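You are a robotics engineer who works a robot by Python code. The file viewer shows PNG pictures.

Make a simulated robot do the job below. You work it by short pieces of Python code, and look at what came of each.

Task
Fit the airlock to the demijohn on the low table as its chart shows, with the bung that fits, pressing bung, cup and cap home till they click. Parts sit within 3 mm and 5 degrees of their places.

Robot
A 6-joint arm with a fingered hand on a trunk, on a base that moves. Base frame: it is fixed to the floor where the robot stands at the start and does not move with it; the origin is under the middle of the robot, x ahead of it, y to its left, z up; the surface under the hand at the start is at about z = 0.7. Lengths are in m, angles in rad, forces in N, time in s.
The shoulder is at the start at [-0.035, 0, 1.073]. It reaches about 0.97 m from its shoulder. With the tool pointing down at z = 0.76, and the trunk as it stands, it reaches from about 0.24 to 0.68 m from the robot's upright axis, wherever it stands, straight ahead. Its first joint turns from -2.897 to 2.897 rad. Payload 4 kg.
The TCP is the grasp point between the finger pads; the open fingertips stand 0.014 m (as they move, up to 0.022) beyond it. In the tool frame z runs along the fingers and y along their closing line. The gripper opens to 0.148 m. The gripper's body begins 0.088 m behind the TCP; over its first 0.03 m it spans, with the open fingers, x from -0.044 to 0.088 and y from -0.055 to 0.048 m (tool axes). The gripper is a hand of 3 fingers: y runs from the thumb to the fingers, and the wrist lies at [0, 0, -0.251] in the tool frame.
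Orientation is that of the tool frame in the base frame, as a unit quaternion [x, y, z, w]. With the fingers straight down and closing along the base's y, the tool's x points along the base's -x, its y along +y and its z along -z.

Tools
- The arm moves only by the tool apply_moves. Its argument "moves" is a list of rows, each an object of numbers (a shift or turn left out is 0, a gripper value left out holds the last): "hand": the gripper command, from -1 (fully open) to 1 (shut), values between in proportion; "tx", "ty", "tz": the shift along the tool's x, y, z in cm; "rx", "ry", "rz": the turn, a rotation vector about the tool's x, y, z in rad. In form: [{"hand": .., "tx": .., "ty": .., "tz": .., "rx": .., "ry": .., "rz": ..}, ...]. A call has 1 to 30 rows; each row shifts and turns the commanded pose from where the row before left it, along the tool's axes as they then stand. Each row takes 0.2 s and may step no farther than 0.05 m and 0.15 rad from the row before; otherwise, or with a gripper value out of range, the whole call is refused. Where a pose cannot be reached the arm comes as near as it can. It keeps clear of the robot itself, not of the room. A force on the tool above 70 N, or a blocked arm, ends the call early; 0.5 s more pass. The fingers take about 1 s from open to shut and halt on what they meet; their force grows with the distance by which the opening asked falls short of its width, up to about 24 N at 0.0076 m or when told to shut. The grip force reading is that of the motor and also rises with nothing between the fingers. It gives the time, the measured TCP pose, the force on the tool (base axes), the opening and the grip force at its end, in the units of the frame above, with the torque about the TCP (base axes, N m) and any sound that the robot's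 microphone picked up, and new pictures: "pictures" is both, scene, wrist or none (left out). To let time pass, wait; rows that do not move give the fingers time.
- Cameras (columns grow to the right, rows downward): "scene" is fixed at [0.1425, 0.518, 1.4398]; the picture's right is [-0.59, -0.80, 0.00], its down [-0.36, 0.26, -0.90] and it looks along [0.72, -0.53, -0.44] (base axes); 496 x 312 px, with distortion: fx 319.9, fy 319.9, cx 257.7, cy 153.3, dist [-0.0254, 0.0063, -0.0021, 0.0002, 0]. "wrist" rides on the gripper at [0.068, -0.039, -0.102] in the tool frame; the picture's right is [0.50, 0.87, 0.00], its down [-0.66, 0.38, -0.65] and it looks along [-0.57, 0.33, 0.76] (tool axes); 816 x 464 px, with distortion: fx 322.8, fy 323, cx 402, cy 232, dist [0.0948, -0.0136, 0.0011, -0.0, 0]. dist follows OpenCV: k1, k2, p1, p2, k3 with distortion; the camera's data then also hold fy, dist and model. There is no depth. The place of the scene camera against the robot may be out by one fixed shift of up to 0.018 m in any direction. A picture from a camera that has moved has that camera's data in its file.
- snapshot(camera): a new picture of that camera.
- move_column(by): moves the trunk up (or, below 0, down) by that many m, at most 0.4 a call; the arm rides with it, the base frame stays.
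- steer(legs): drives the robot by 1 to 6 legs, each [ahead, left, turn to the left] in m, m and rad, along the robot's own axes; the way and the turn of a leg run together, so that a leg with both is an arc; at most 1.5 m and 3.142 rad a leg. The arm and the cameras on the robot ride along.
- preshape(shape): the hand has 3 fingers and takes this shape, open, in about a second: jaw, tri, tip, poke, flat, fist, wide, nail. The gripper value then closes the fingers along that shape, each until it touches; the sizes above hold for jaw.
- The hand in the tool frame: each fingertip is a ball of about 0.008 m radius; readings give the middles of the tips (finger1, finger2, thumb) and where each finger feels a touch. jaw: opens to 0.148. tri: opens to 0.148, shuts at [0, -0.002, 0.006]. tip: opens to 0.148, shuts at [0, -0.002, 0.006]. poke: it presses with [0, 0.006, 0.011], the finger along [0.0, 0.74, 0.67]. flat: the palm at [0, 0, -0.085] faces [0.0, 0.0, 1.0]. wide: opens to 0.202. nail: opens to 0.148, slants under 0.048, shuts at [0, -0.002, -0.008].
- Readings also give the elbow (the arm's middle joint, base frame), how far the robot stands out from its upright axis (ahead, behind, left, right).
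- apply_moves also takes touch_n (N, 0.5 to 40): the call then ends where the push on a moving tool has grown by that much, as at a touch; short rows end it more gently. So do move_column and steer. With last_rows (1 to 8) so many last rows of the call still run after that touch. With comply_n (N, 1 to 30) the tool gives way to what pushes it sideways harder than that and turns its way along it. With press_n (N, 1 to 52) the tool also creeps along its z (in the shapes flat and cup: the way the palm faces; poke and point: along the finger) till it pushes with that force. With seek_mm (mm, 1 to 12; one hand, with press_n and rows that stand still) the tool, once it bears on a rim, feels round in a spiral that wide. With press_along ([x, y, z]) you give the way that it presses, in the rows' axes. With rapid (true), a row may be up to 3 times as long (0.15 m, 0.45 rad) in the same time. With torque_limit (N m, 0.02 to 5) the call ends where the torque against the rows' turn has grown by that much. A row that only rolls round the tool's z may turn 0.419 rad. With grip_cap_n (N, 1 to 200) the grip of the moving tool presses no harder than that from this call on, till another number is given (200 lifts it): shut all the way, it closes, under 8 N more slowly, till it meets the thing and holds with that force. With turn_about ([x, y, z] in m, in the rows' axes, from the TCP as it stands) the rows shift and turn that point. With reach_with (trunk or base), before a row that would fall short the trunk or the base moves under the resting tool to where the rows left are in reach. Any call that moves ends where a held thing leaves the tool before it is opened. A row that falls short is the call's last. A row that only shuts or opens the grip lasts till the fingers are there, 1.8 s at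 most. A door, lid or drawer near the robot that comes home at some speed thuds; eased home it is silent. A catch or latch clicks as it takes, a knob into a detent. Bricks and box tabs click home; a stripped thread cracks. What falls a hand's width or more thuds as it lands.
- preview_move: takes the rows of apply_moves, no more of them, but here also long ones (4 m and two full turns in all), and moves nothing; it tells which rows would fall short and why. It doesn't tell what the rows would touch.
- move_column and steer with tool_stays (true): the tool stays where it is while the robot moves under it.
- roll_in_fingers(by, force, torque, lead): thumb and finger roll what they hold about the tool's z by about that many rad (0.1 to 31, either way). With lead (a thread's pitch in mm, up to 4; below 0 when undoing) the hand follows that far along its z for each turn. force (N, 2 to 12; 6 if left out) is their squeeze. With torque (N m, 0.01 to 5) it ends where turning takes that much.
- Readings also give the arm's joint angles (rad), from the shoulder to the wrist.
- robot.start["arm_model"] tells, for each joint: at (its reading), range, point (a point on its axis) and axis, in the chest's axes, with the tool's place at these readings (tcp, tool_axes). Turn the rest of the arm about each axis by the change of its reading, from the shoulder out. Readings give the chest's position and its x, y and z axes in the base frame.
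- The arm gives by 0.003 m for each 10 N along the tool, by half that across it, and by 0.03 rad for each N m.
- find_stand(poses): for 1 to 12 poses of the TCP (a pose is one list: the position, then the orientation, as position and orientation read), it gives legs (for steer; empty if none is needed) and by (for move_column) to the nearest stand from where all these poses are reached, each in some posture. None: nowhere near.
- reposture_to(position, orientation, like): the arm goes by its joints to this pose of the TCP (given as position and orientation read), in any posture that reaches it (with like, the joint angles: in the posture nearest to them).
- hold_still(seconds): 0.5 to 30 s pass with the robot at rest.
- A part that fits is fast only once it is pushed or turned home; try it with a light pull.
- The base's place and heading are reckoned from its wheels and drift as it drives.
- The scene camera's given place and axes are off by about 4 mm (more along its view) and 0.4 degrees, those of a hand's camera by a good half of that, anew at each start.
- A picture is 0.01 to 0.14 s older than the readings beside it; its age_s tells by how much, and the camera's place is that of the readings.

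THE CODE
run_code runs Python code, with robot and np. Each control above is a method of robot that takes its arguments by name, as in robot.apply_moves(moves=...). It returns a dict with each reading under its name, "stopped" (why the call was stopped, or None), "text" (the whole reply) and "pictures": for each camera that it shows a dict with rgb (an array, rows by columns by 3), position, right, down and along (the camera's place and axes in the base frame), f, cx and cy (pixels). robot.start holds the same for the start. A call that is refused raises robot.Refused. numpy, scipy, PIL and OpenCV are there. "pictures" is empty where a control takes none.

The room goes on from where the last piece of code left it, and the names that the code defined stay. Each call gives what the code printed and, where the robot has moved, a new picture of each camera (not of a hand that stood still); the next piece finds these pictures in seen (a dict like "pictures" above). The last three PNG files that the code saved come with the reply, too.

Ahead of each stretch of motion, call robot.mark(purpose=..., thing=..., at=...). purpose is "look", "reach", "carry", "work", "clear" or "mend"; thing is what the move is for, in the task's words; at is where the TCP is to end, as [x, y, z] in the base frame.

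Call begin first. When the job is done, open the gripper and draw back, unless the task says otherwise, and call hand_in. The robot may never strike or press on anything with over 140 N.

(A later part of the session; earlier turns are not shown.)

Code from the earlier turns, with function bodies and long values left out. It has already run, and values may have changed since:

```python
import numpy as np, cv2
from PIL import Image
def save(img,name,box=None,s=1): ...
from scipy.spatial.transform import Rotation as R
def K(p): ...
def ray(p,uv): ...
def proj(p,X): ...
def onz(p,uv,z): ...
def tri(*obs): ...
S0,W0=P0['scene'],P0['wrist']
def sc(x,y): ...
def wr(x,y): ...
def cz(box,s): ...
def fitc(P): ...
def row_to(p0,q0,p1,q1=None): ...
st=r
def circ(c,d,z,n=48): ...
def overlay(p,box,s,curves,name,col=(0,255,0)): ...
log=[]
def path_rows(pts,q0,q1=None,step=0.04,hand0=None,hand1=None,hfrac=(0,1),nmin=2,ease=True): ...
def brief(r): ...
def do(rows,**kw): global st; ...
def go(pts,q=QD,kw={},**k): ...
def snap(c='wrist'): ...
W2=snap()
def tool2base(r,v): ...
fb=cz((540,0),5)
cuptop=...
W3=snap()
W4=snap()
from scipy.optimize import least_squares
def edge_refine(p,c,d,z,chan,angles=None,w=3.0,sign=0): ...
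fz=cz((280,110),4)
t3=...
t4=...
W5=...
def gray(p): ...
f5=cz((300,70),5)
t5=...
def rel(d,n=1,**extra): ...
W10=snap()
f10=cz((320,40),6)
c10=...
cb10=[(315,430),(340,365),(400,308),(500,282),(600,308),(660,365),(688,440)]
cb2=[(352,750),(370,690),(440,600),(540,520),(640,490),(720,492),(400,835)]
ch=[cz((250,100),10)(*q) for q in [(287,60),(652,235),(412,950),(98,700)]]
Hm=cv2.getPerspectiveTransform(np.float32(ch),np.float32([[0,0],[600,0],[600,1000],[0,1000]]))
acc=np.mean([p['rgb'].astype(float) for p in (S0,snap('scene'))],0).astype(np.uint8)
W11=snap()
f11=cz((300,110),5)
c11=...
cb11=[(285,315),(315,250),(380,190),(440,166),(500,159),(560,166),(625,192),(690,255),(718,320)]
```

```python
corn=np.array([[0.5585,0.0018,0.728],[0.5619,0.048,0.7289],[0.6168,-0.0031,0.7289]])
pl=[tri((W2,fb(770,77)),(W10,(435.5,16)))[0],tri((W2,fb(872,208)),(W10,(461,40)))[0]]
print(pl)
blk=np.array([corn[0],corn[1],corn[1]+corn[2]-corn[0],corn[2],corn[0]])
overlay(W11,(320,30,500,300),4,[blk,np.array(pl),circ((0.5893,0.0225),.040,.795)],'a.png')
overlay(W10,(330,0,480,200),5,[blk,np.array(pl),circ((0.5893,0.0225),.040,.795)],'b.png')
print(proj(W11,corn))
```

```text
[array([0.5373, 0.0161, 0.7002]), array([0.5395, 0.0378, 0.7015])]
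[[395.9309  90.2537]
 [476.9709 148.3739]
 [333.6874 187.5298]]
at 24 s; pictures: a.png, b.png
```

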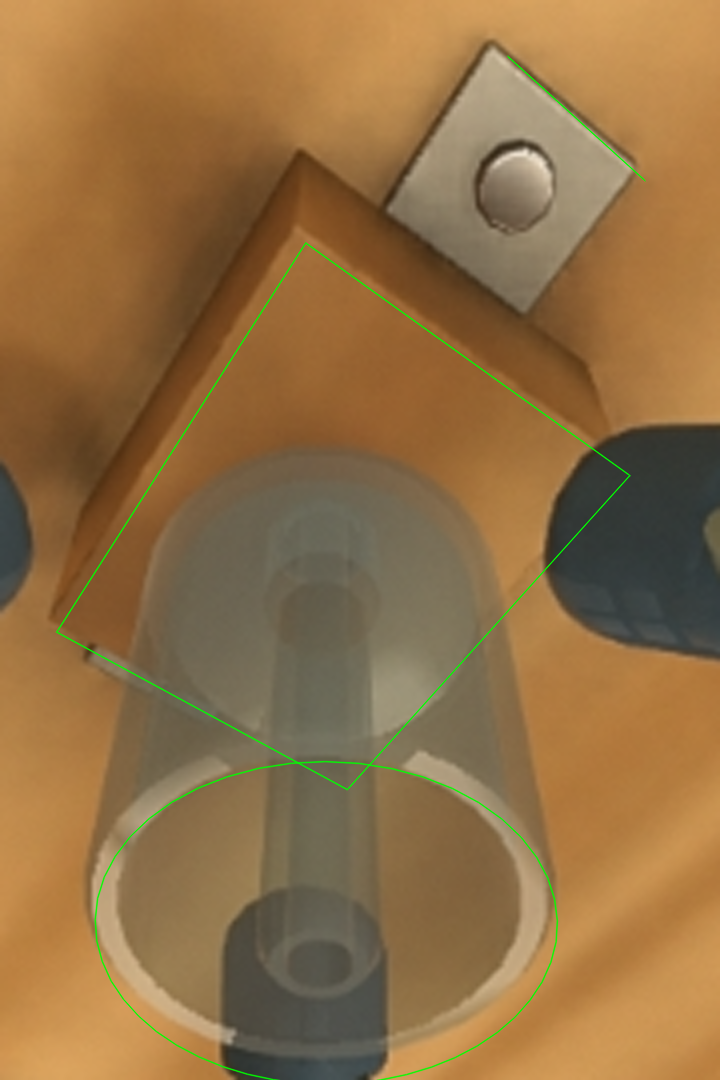

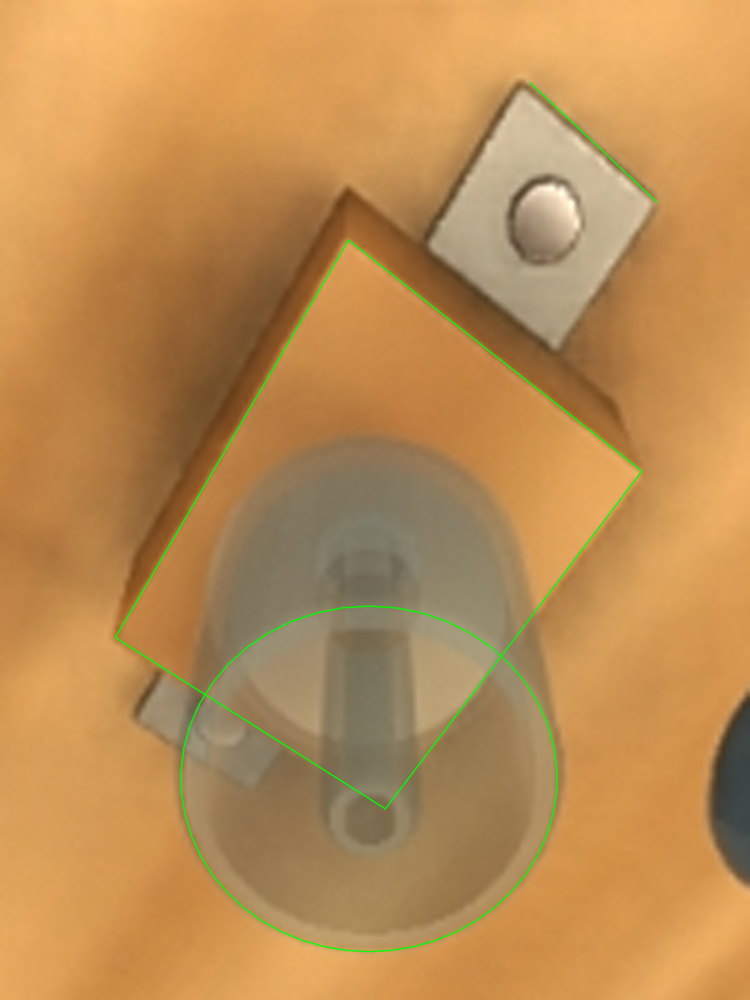

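```python
def camR(p): return np.stack([p['right'],p['down'],p['along']],1)
Mt=R.from_quat([0,1,0.001,0]).as_matrix().T@camR(W0)   # camera axes in tool frame
ct=np.array([0.068,-0.039,-0.102])
def intool(p,X): return ct+Mt@(camR(p).T@(np.array(X)-p['position']))
def fit_d(p,pts,d,z0):
    z=least_squares(lambda z:[(fitc([onz(p,q,z[0]) for q in pts])[1]-d)*1000],[z0],diff_step=1e-4).x[0]
    c=fitc([onz(p,q,z) for q in pts])[0]; return np.array([c[0],c[1],z])
for n,p,pts,d,z0 in [('W3',W3,[fz(*q) for q in t3],.044,.734),('W4',W4,[fz(*q) for q in t4],.044,.734),('W5',W5,[f5(*q) for q in t5],.044,1.04),('W11',W11,[f11(*q) for q in c11],.040,.795)]:
    X=fit_d(p,pts,d,z0);print(n,X,intool(p,X))
```

```text
W3 [ 0.6605 -0.1032  0.7333] [-0.0046  0.0002 -0.0023]
W4 [ 0.6598 -0.1027  0.7339] [-0.0038  0.0008 -0.0034]
W5 [0.8235 0.0578 1.0416] [-0.0045  0.0008 -0.0032]
W11 [0.5885 0.0216 0.7929] [-0.0028  0.0009 -0.0218]
at 24 s; pictures: none, as the robot has not moved
```

```python
r=do(rel([-0.0014,0,0],1,hand=0.25)+[dict(hand=1.0)])
W12=snap()
save(W12['rgb'],'a.png',(300,110,500,320),5)
```

```text
clock: 25.9
position: [0.5841, 0.0219, 0.7719]
orientation: [0.002, 1.0, -0.003, 0.0]
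force: [0.1, 0.8, -0.3]
moment: [-0.01, -0.04, 0.0]
grip_width: 0.0366
gripper_force: 24.2
fingertips: [[0.0222, 0.0135, 0.0045], [-0.0245, 0.0138, 0.0053], [-0.0002, -0.0236, 0.0056]]
touch: [[0.0179, 0.0114, 0.0051], [-0.0208, 0.0102, 0.006], [0.001, -0.0185, 0.0049]]
joint angles: [-0.016, 0.503, 0.0, 2.175, -0.026, 0.295, -1.524]
joints allow a turn about the tool's z of: [4.538, -1.396]
trunk travel left (down, up): [-0.225, 0.092]
chest position: [0.1542, 0.0155, 1.0776]
at 26 s; pictures: scene, wrist, a.png
```

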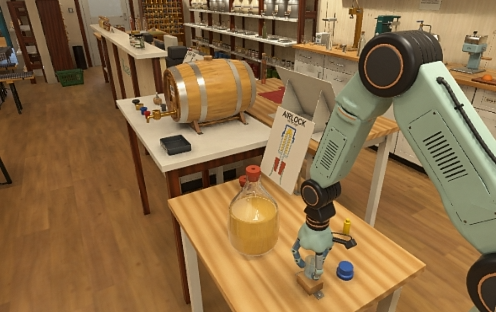

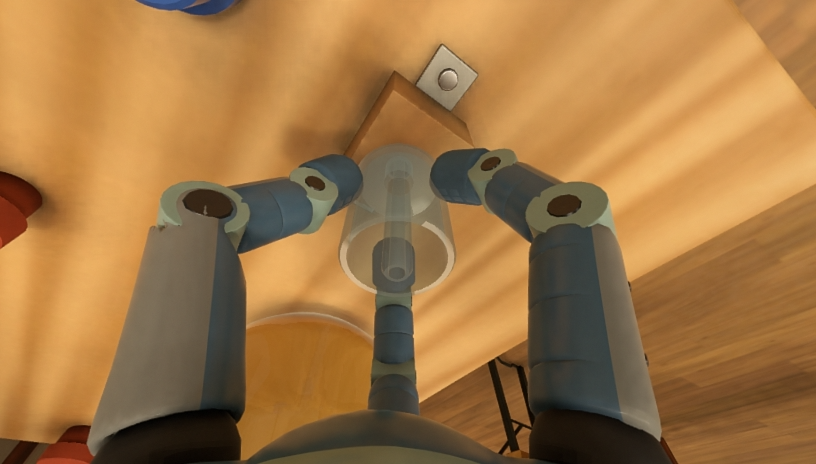

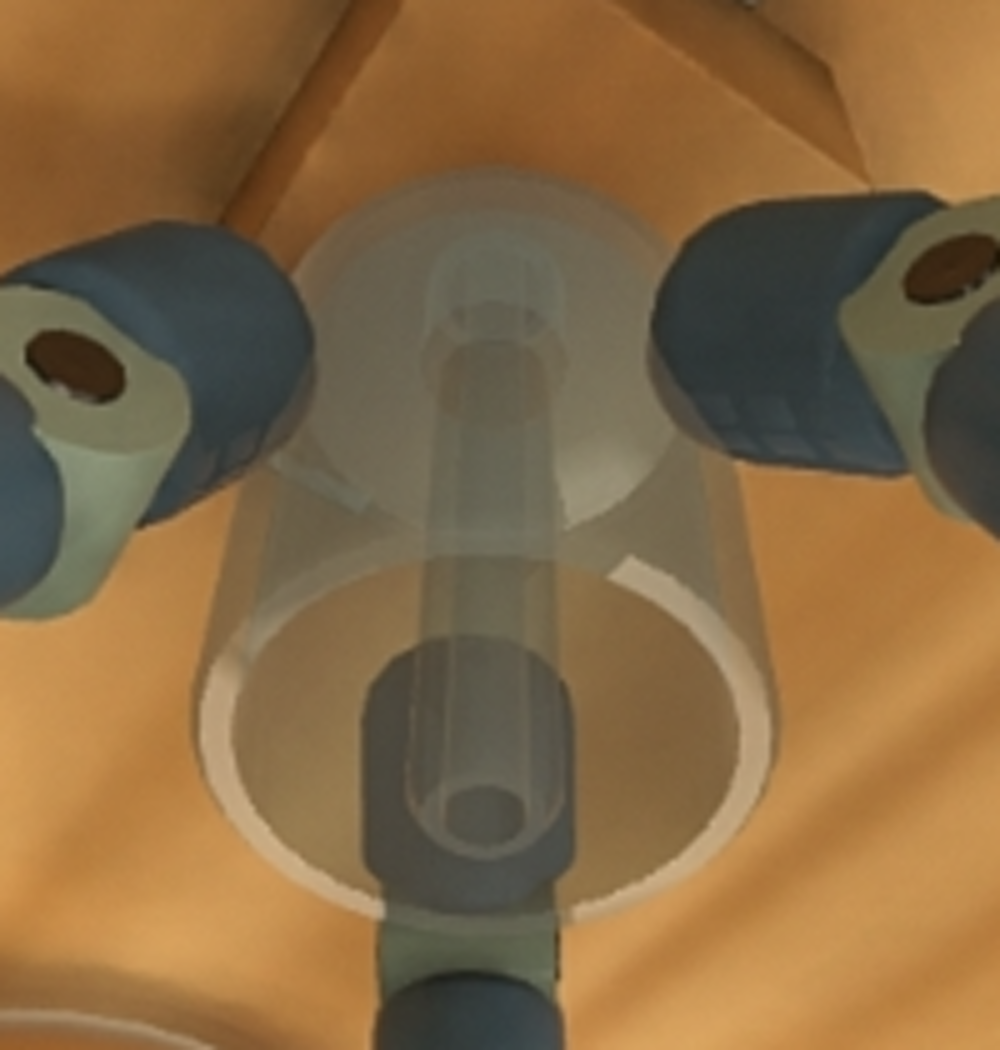

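```python
robot.mark(purpose="carry",thing="cup",at=[0.8185,0.054,1.03])
r=do(rel([0,0,0.008],1)+rel([0,0,0.034],3))
if r['stopped'] is None and r['grip_width']>0.03 and abs(r['force'][2])<4:
    p0=np.array(st['position'])
    rows=path_rows([p0,[p0[0],p0[1],1.0],[0.66,0.03,1.12],[0.78,0.05,1.115],[0.8185,0.054,1.085]],st['orientation'],None,step=0.042)
    pv=robot.preview_move(moves=rows);print(pv['text'])
    if 'every row' in pv['text']:
        r=do(rows)
        W13=snap();S13=snap('scene')
        save(W13['rgb'],'a.png',(300,70,500,320),4)
        save(S13['rgb'],'b.png',(220,110,290,200),10)
```

```text
clock: 27.1
position: [0.5844, 0.0198, 0.8147]
orientation: [0.002, 1.0, -0.003, 0.001]
force: [-0.1, 0.8, -0.7]
moment: [0.06, -0.01, -0.02]
grip_width: 0.0364
gripper_force: 23.9
fingertips: [[0.0222, 0.0135, 0.0045], [-0.0245, 0.0138, 0.0053], [-0.0002, -0.0236, 0.0056]]
touch: [[0.0183, 0.0103, 0.0055], [-0.0197, 0.0108, 0.0057], [0.0014, -0.0183, 0.0057]]
joint angles: [-0.012, 0.389, 0.0, 2.187, -0.017, 0.394, -1.536]
joints allow a turn about the tool's z of: [4.538, -1.396]
trunk travel left (down, up): [-0.225, 0.092]
chest position: [0.154, 0.0155, 1.0776]
every row is in reach
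fingertips at the last pose, as now bent (base frame): [[0.795, 0.067, 1.08], [0.841, 0.067, 1.08], [0.817, 0.031, 1.08]]
clock: 30.2
position: [0.8166, 0.0552, 1.0847]
orientation: [-0.001, 1.0, 0.0, -0.002]
force: [0.0, 0.2, -0.3]
moment: [0.0, 0.0, 0.01]
grip_width: 0.0369
gripper_force: 23.8
fingertips: [[0.0211, 0.0131, 0.0044], [-0.0236, 0.0136, 0.005], [-0.0002, -0.0236, 0.0056]]
touch: [[0.017, 0.0106, 0.0061], [-0.02, 0.0108, 0.005], [0.0007, -0.0174, 0.0055]]
joint angles: [-0.066, 0.6, 0.0, 0.852, -0.01, 1.524, -1.508]
joints allow a turn about the tool's z of: [4.363, -1.396]
trunk travel left (down, up): [-0.225, 0.092]
chest position: [0.1541, 0.0154, 1.0776]
at 30 s; pictures: scene, wrist, a.png, b.png
```

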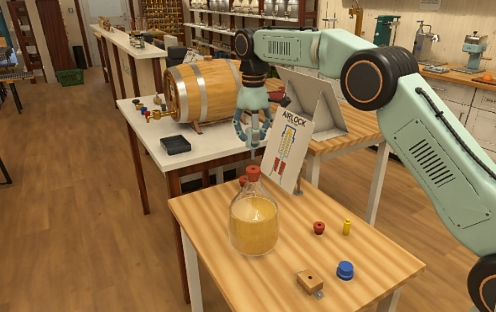

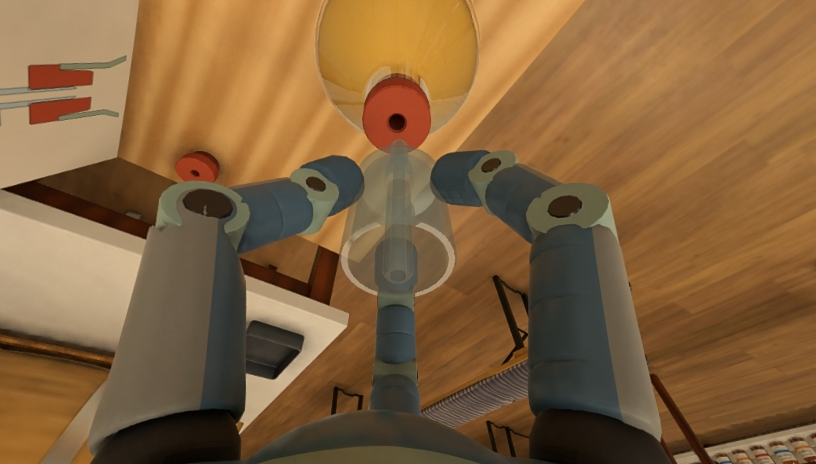

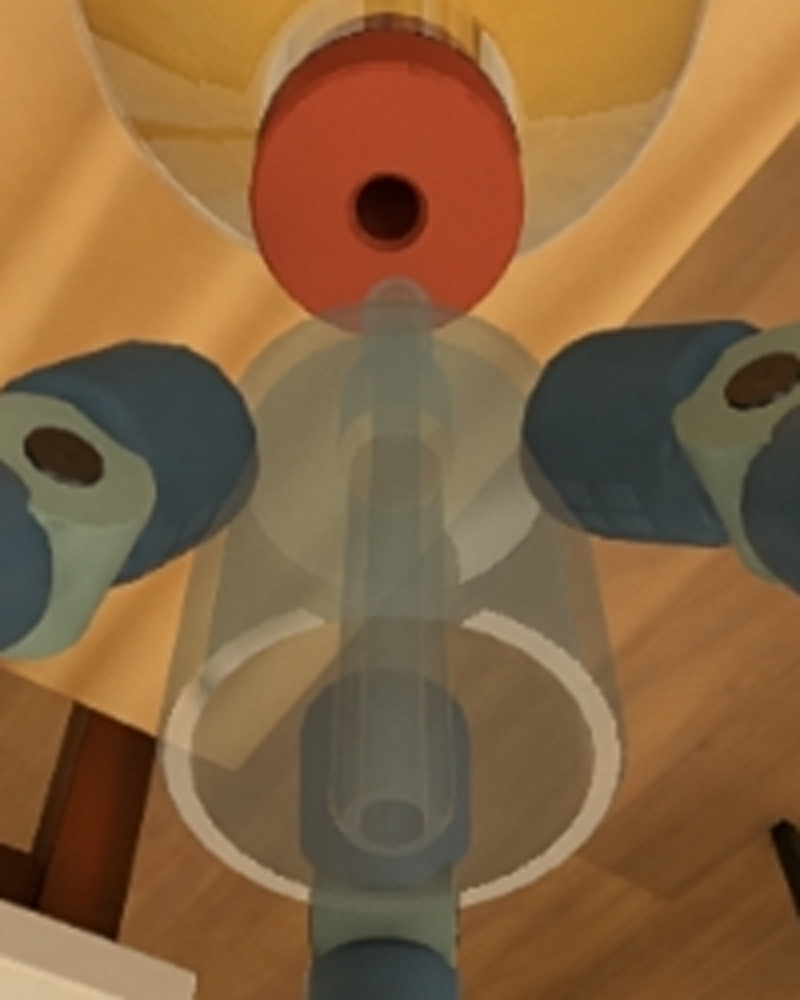

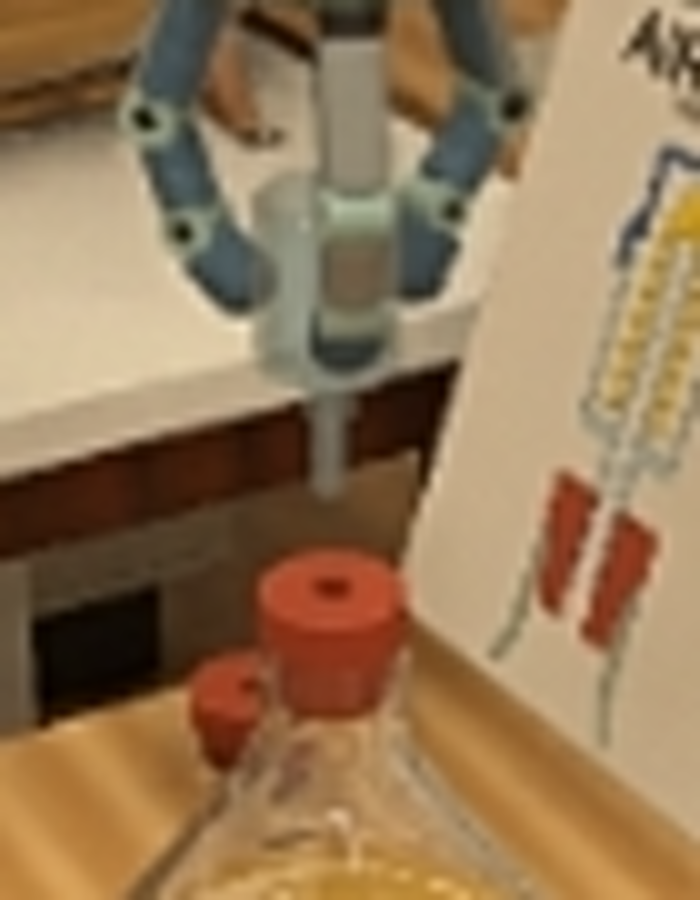

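```python
def redness(p):
    a=p['rgb'].astype(float); return a[...,0]/(a[...,1]+10)*60
def refine_circle(p,c,d,z,chan,angles=None,w=2.5,sign=0,known=None):
    for it in range(3):
        pts=edge_refine(p,c,d,z,chan,angles,w,sign)
        for k in range(2):
            cc,dd,res=fitc([onz(p,q,z) for q in pts]); keep=np.abs(res)<=max(2*res.std(),1e-4); pts=pts[keep]
        c,d=cc,dd
    return pts,c,d
f13=cz((300,70),4)
b13=[(250,195),(270,125),(320,78),(388,60),(455,78),(505,125),(524,195),(505,268),(460,316),(315,316),(270,268)]
Xb=fit_d(W13,[f13(*q) for q in b13],.044,.98);print('bung',Xb,intool(W13,Xb),onz(W13,f13(388,211),Xb[2]))
c13=[(162,760),(185,690),(240,638),(320,608),(480,608),(555,642),(605,695),(626,762),(600,830),(540,882),(460,908),(310,900),(240,872),(188,825)]
Xc=fit_d(W13,[f13(*q) for q in c13],.040,1.105);print('cuptop',Xc,intool(W13,Xc))
cb13=[(242,375),(280,338),(330,312),(395,302),(460,312),(510,340),(540,370)]
Xd=fit_d(W13,[f13(*q) for q in cb13],.040,1.06);print('cupbot',Xd,intool(W13,Xd), fitc([onz(W13,f13(*q),Xc[2]-.05) for q in cb13])[:2])
for dz in (0.088,0.091,0.094): print(dz,fitc([onz(W13,f13(*q),Xc[2]-dz) for q in [(367,300),(377,285),(398,276),(418,285),(428,300)]])[:2])
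save(W13['rgb'],'a.png',(365,100,435,200),10)
gs=cz((220,110),10)
for n,q,z in [('hole',(332,588),Xb[2]),('tip',(328,492),Xc[2]-.091)]:
    o,d=ray(S13,gs(*q)); t=((Xb[:2]-o[:2])@d[:2])/(d[:2]@d[:2]); print(n,o+t*d,(o+t*d-Xb)@S13['right'])
```

```text
bung [0.8233 0.0538 0.9813] [-0.0058 -0.0008  0.1027] [0.8236 0.0541 0.9813]
cuptop [0.8225 0.0557 1.1066] [-0.0045  0.0013 -0.0225]
cupbot [0.8208 0.0542 1.0601] [-0.0029 -0.0003  0.0239] (array([0.8228, 0.0553]), np.float64(0.04112013493699992))
0.088 (array([0.8212, 0.0547]), np.float64(0.008565528565061207))
0.091 (array([0.8225, 0.0554]), np.float64(0.008718738034169456))
0.094 (array([0.8238, 0.0561]), np.float64(0.008871947503479888))
hole [0.8138 0.0404 0.9817] 0.016516612003142486
tip [0.8143 0.0411 1.0135] 0.015577932204986164
at 30 s; pictures: a.png
```

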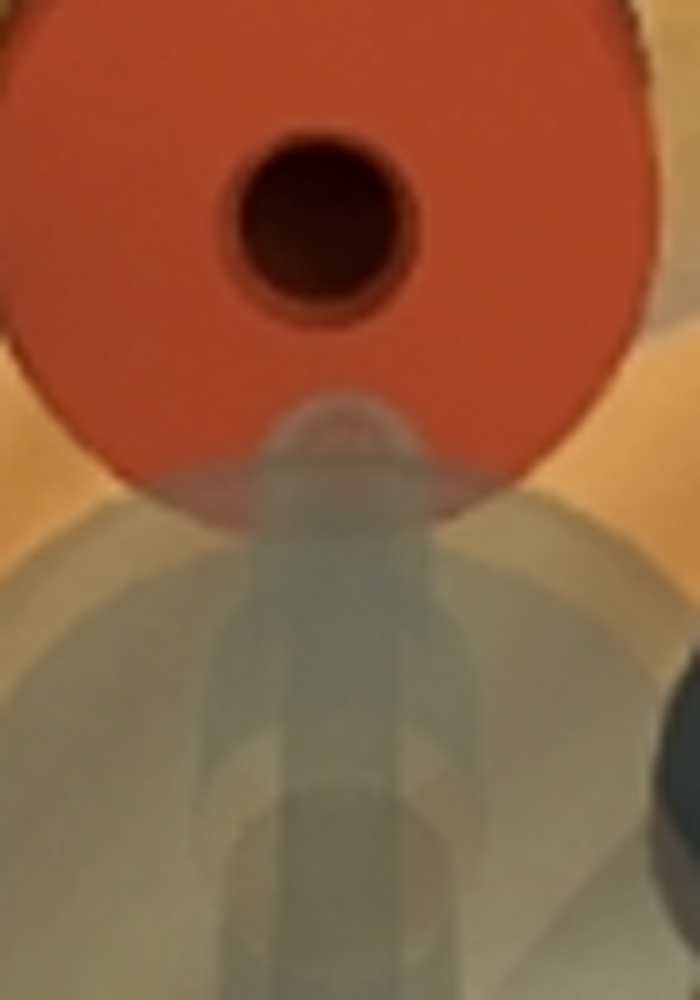

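```python
r=do(rel([0.0007,-0.0015,-0.014],1)+rel([0,0,-0.015],2))
W14=snap();S14=snap('scene')
save(W14['rgb'],'a.png',(350,85,450,185),10)
save(S14['rgb'],'b.png',(235,140,275,190),18)
```

```text
clock: 31.1
position: [0.8199, 0.0543, 1.0555]
orientation: [-0.001, 1.0, 0.0, -0.001]
force: [0.6, 0.9, 0.0]
moment: [0.03, 0.02, 0.0]
grip_width: 0.0371
gripper_force: 23.9
fingertips: [[0.0211, 0.0131, 0.0044], [-0.0236, 0.0136, 0.005], [-0.0002, -0.0236, 0.0056]]
touch: [[0.0171, 0.0111, 0.005], [-0.0199, 0.0111, 0.0053], [0.0005, -0.018, 0.0051]]
joint angles: [-0.063, 0.602, 0.0, 0.932, -0.01, 1.44, -1.51]
joints allow a turn about the tool's z of: [4.363, -1.396]
trunk travel left (down, up): [-0.225, 0.092]
chest position: [0.1542, 0.0155, 1.0776]
at 31 s; pictures: scene, wrist, a.png, b.png
```

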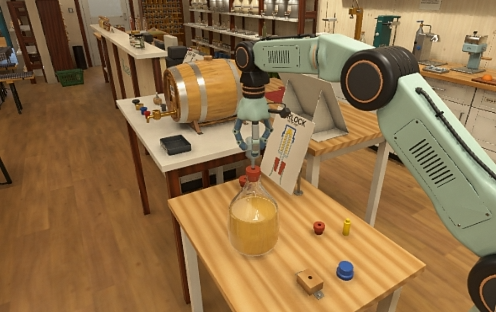

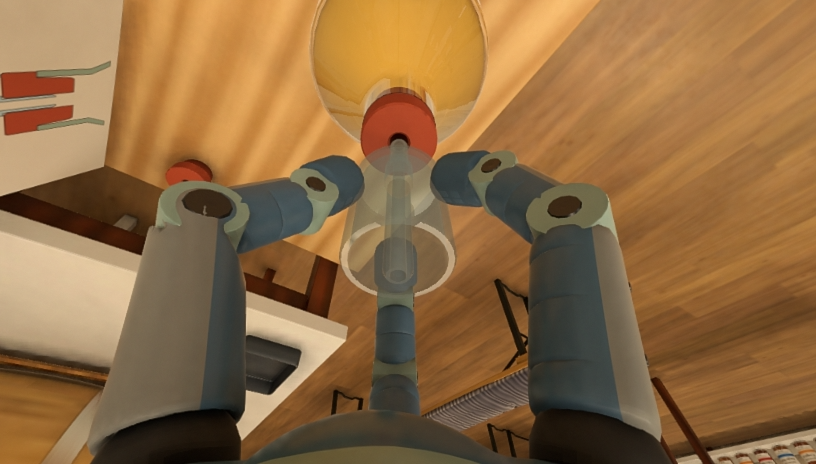

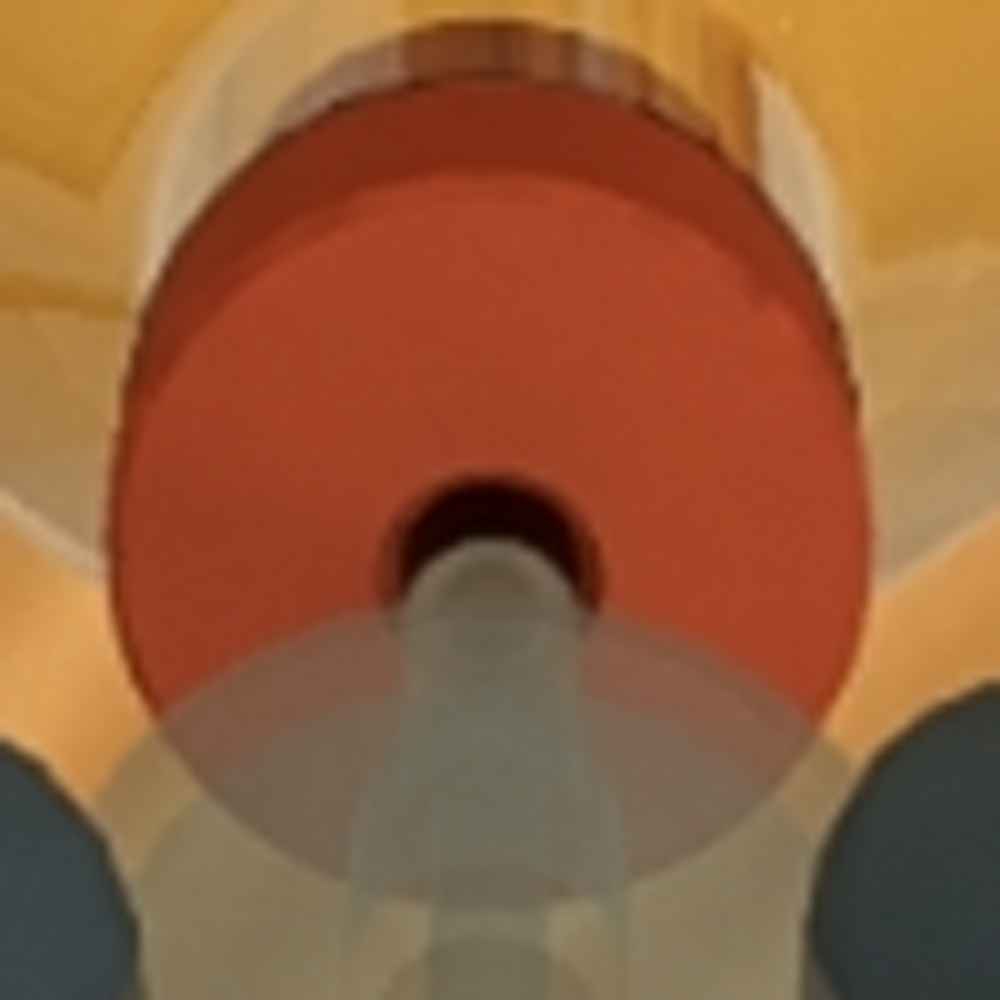

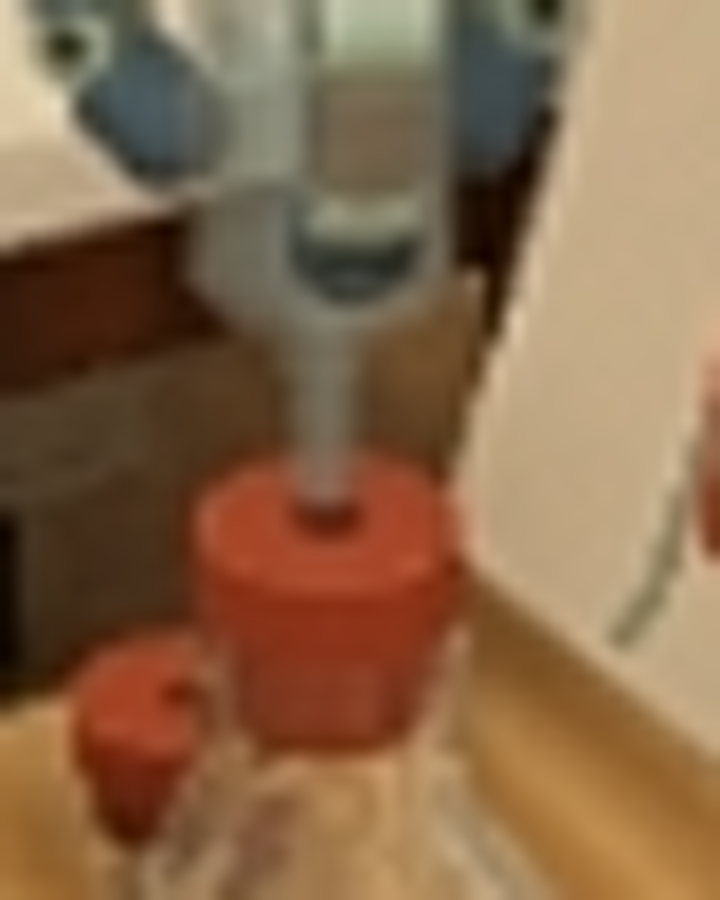

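```python
r=do(rel([0,0,-0.033],8),touch_n=5)
W15=snap();S15=snap('scene')
save(W15['rgb'],'a.png',(330,100,470,310),5)
save(S15['rgb'],'b.png',(235,140,275,190),18)
```

```text
clock: 33.4
position: [0.8172, 0.0528, 1.0272]
orientation: [-0.003, 1.0, 0.0, -0.001]
force: [2.2, 2.9, -1.4]
moment: [0.01, 0.04, -0.02]
grip_width: 0.0369
gripper_force: 24.0
fingertips: [[0.0211, 0.0131, 0.0044], [-0.0236, 0.0136, 0.005], [-0.0002, -0.0236, 0.0056]]
touch: [[0.0166, 0.0123, 0.0057], [-0.0202, 0.0111, 0.0049], [0.0017, -0.0187, 0.0057]]
joint angles: [-0.061, 0.602, 0.0, 1.014, -0.009, 1.358, -1.511]
joints allow a turn about the tool's z of: [4.363, -1.396]
trunk travel left (down, up): [-0.225, 0.092]
chest position: [0.1545, 0.0158, 1.0776]
heard: snap
stopped in row 8: the force on the tool changed by as much as was asked; the commanded pose now lies on the row's line, as far along as the tool got
at 33 s; pictures: scene, wrist, a.png, b.png
```

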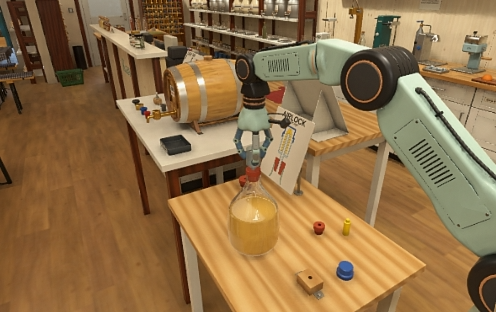

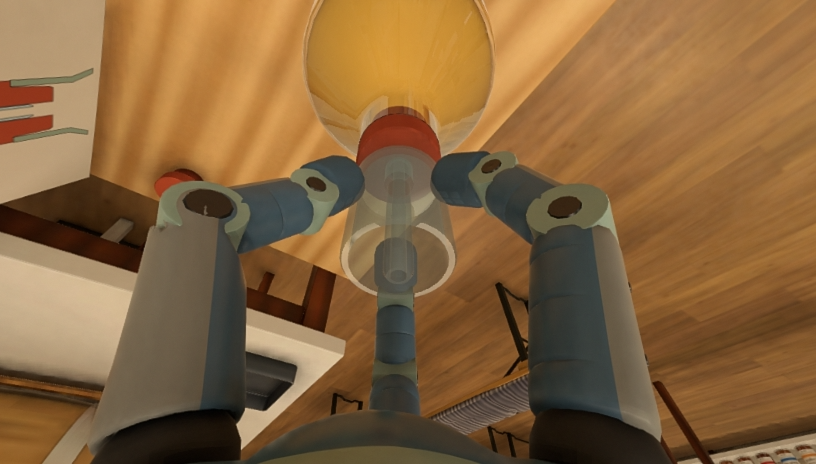

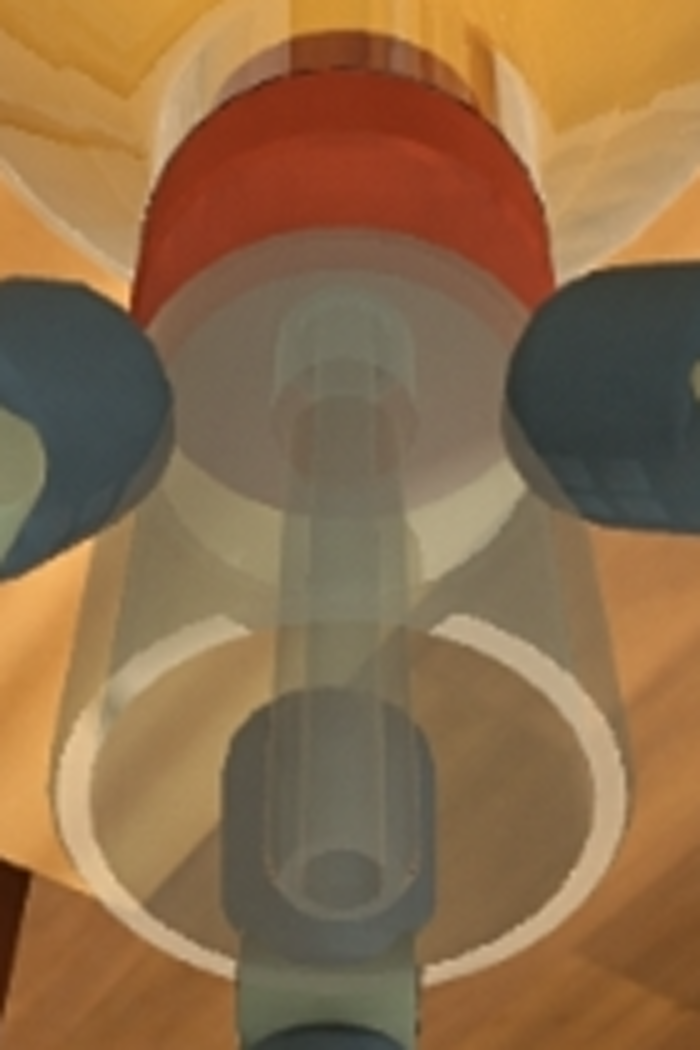

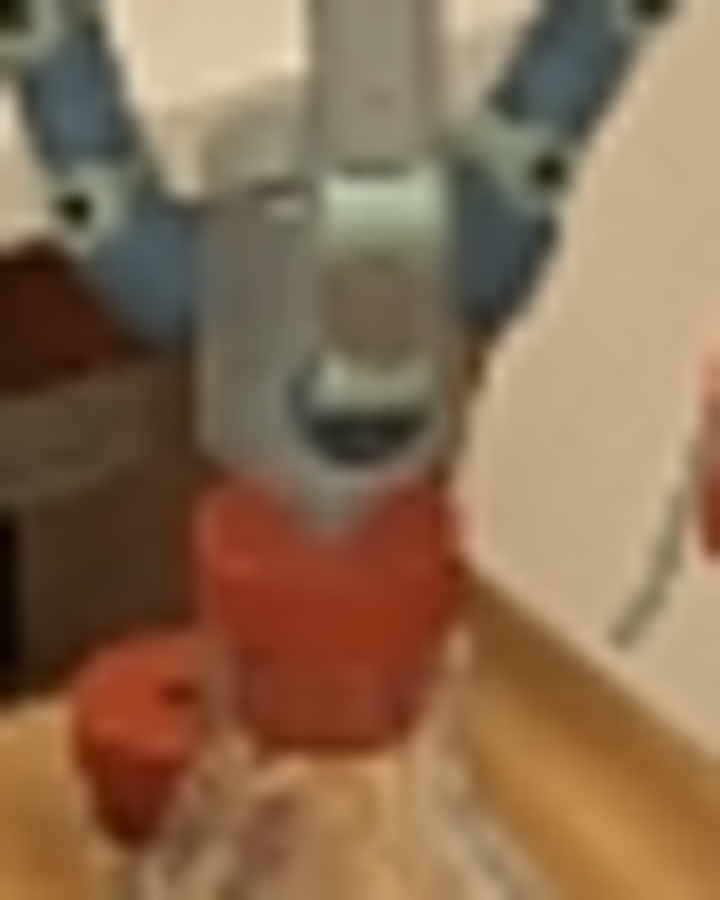

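```python
robot.mark(purpose="work",thing="cup",at=[0.818,0.054,1.025])
r=do([dict(tz=0.0)]*6,press_n=14)
W16=snap()
fz_=r['force'][2]
up=max(0.0,fz_)*0.00052+0.0018
r=do(rel([0,0,up],3)+[dict(tz=0.0)]*2)
W17=snap()
a=np.hstack([W15['rgb'][100:310,330:470],W16['rgb'][100:310,330:470],W17['rgb'][100:310,330:470]])
save(a,'a.png',None,4)
```

```text
clock: 35.1
position: [0.8169, 0.0529, 1.0261]
orientation: [-0.002, 1.0, 0.001, 0.003]
force: [3.1, 2.2, 13.4]
mean force: [3.15, 2.9, 11.9]
moment: [0.06, -0.04, 0.02]
grip_width: 0.037
gripper_force: 24.1
fingertips: [[0.0221, 0.0137, 0.0053], [-0.0236, 0.0136, 0.005], [-0.0014, -0.0215, 0.0036]]
touch: [[0.0167, 0.0125, 0.0053], [-0.0197, 0.012, 0.0044], [0.0013, -0.0178, 0.0038]]
joint angles: [-0.059, 0.6, 0.0, 1.023, -0.009, 1.346, -1.513]
joints allow a turn about the tool's z of: [4.363, -1.396]
trunk travel left (down, up): [-0.225, 0.092]
chest position: [0.1547, 0.0148, 1.0786]
heard: pop
clock: 36.6
position: [0.8173, 0.0528, 1.0284]
orientation: [-0.002, 1.0, 0.002, 0.003]
force: [0.4, 1.0, 0.0]
mean force: [0.6, 1.32, 0.3]
moment: [0.05, -0.02, 0.01]
grip_width: 0.037
gripper_force: 23.9
fingertips: [[0.0222, 0.013, 0.0046], [-0.0233, 0.0139, 0.0046], [-0.0004, -0.0231, 0.0051]]
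touch: [[0.0169, 0.0112, 0.0045], [-0.0202, 0.0117, 0.0047], [0.0003, -0.0178, 0.0049]]
joint angles: [-0.059, 0.593, 0.0, 1.026, -0.007, 1.347, -1.513]
joints allow a turn about the tool's z of: [4.363, -1.396]
trunk travel left (down, up): [-0.225, 0.092]
chest position: [0.1559, 0.015, 1.0764]
at 37 s; pictures: scene, wrist, a.png
```

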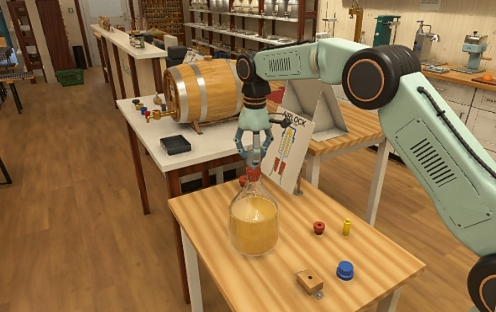

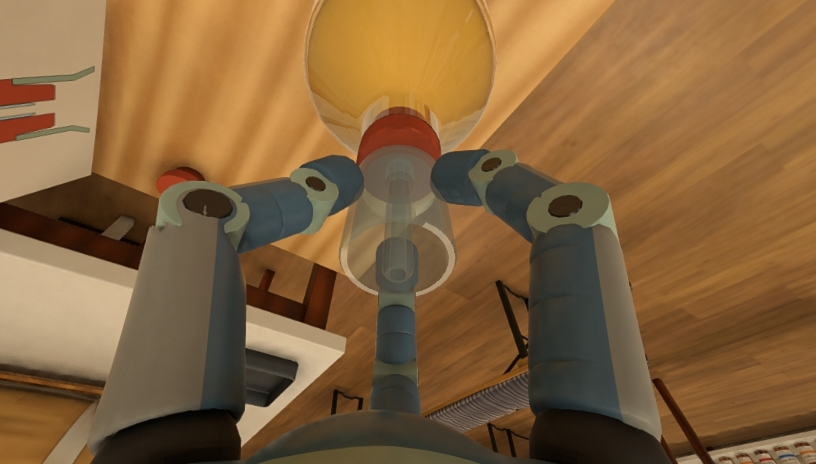

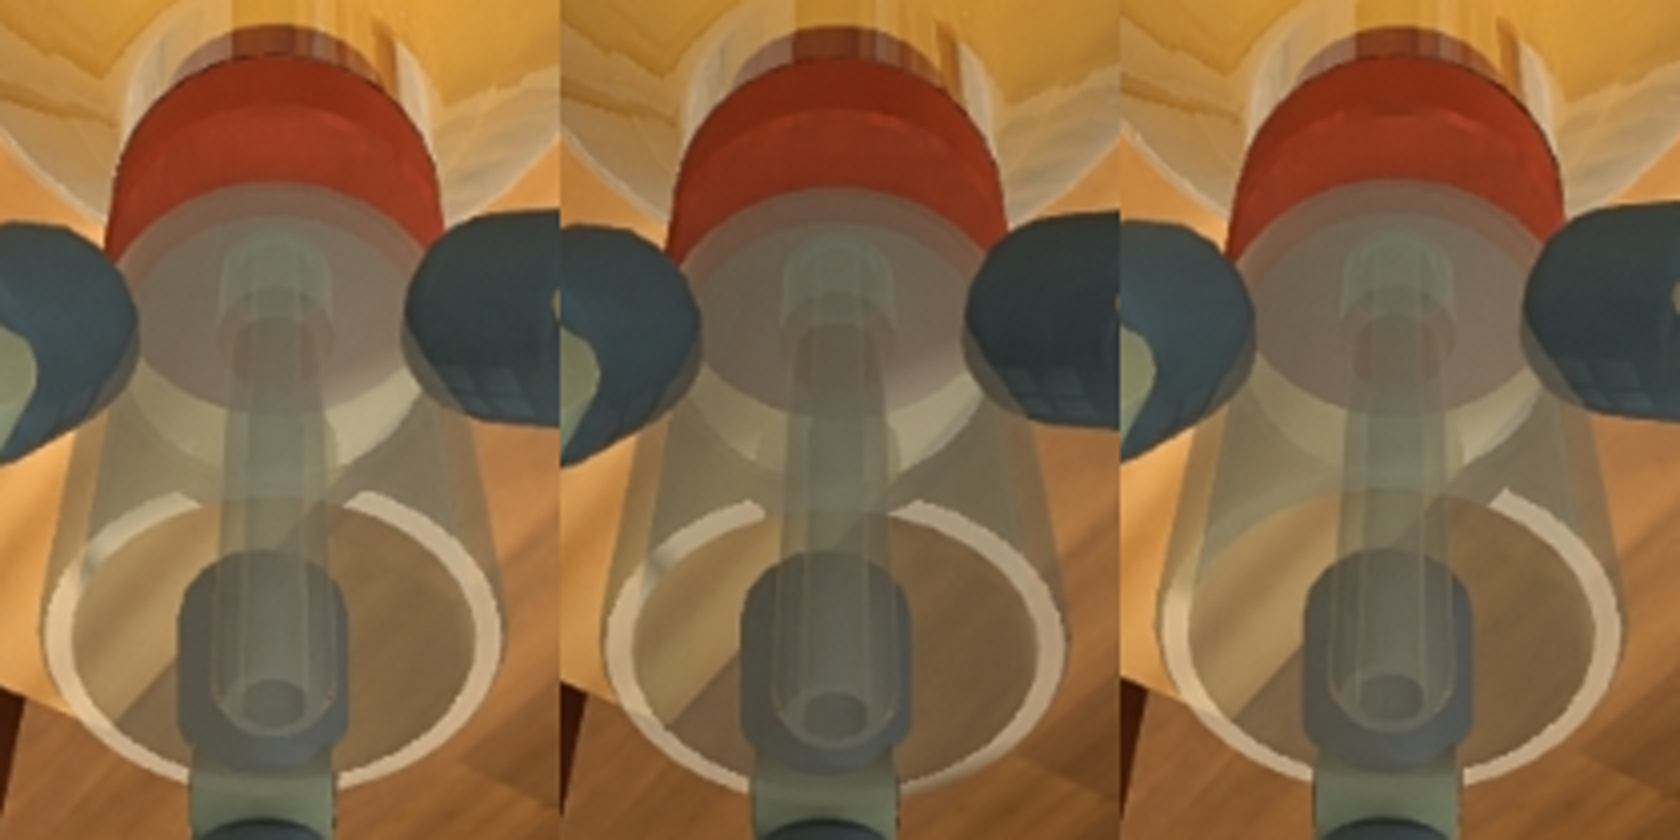

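```python
S17=snap('scene')
def bung_pts(p,c,z,angles):
    return refine_circle(p,c,.044,z,redness(p),angles,w=3,sign=-1)
for n,p in (('W14',W14),('W15',W15),('W16',W16),('W17',W17)):
    print(n,p['position'],p['along'])
save(W17['rgb'],'a.png',(330,100,470,310),6)
save(W15['rgb'],'b.png',(330,100,470,310),6)
save(np.hstack([S15['rgb'][135:195,235:275],S17['rgb'][135:195,235:275]]),'c.png',None,16)
print(log[-2]['text'])
```

```text
W14 [0.75   0.0145 1.1575] [ 0.5625  0.3299 -0.7581]
W15 [0.7498 0.0121 1.1293] [ 0.5642  0.3288 -0.7573]
W16 [0.7491 0.0139 1.1276] [ 0.5682  0.3306 -0.7535]
W17 [0.7489 0.0127 1.1316] [ 0.5688  0.332  -0.7525]
clock: 35.1
position: [0.8169, 0.0529, 1.0261]
orientation: [-0.002, 1.0, 0.001, 0.003]
force: [3.1, 2.2, 13.4]
mean force: [3.15, 2.9, 11.9]
moment: [0.06, -0.04, 0.02]
grip_width: 0.037
gripper_force: 24.1
shape: jaw
fingertips: [[0.0221, 0.0137, 0.0053], [-0.0236, 0.0136, 0.005], [-0.0014, -0.0215, 0.0036]]
touch: [[0.0167, 0.0125, 0.0053], [-0.0197, 0.012, 0.0044], [0.0013, -0.0178, 0.0038]]
joint angles: [-0.059, 0.6, 0.0, 1.023, -0.009, 1.346, -1.513]
elbow: [0.4711, 0.029, 1.3156]
joints allow a turn about the tool's z of: [4.363, -1.396]
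trunk travel left (down, up): [-0.225, 0.092]
robot x, y, heading: [0.2223, 0.016, 0.005]
stands out: [0.661, 0.303, 0.337, 0.26]
chest position: [0.1547, 0.0148, 1.0786]
chest axes: [[0.9858, 0.0022, -0.168], [-0.0023, 1.0, -0.0002], [0.168, 0.0006, 0.9858]]
heard: pop
at 37 s; pictures: a.png, b.png, c.png
```

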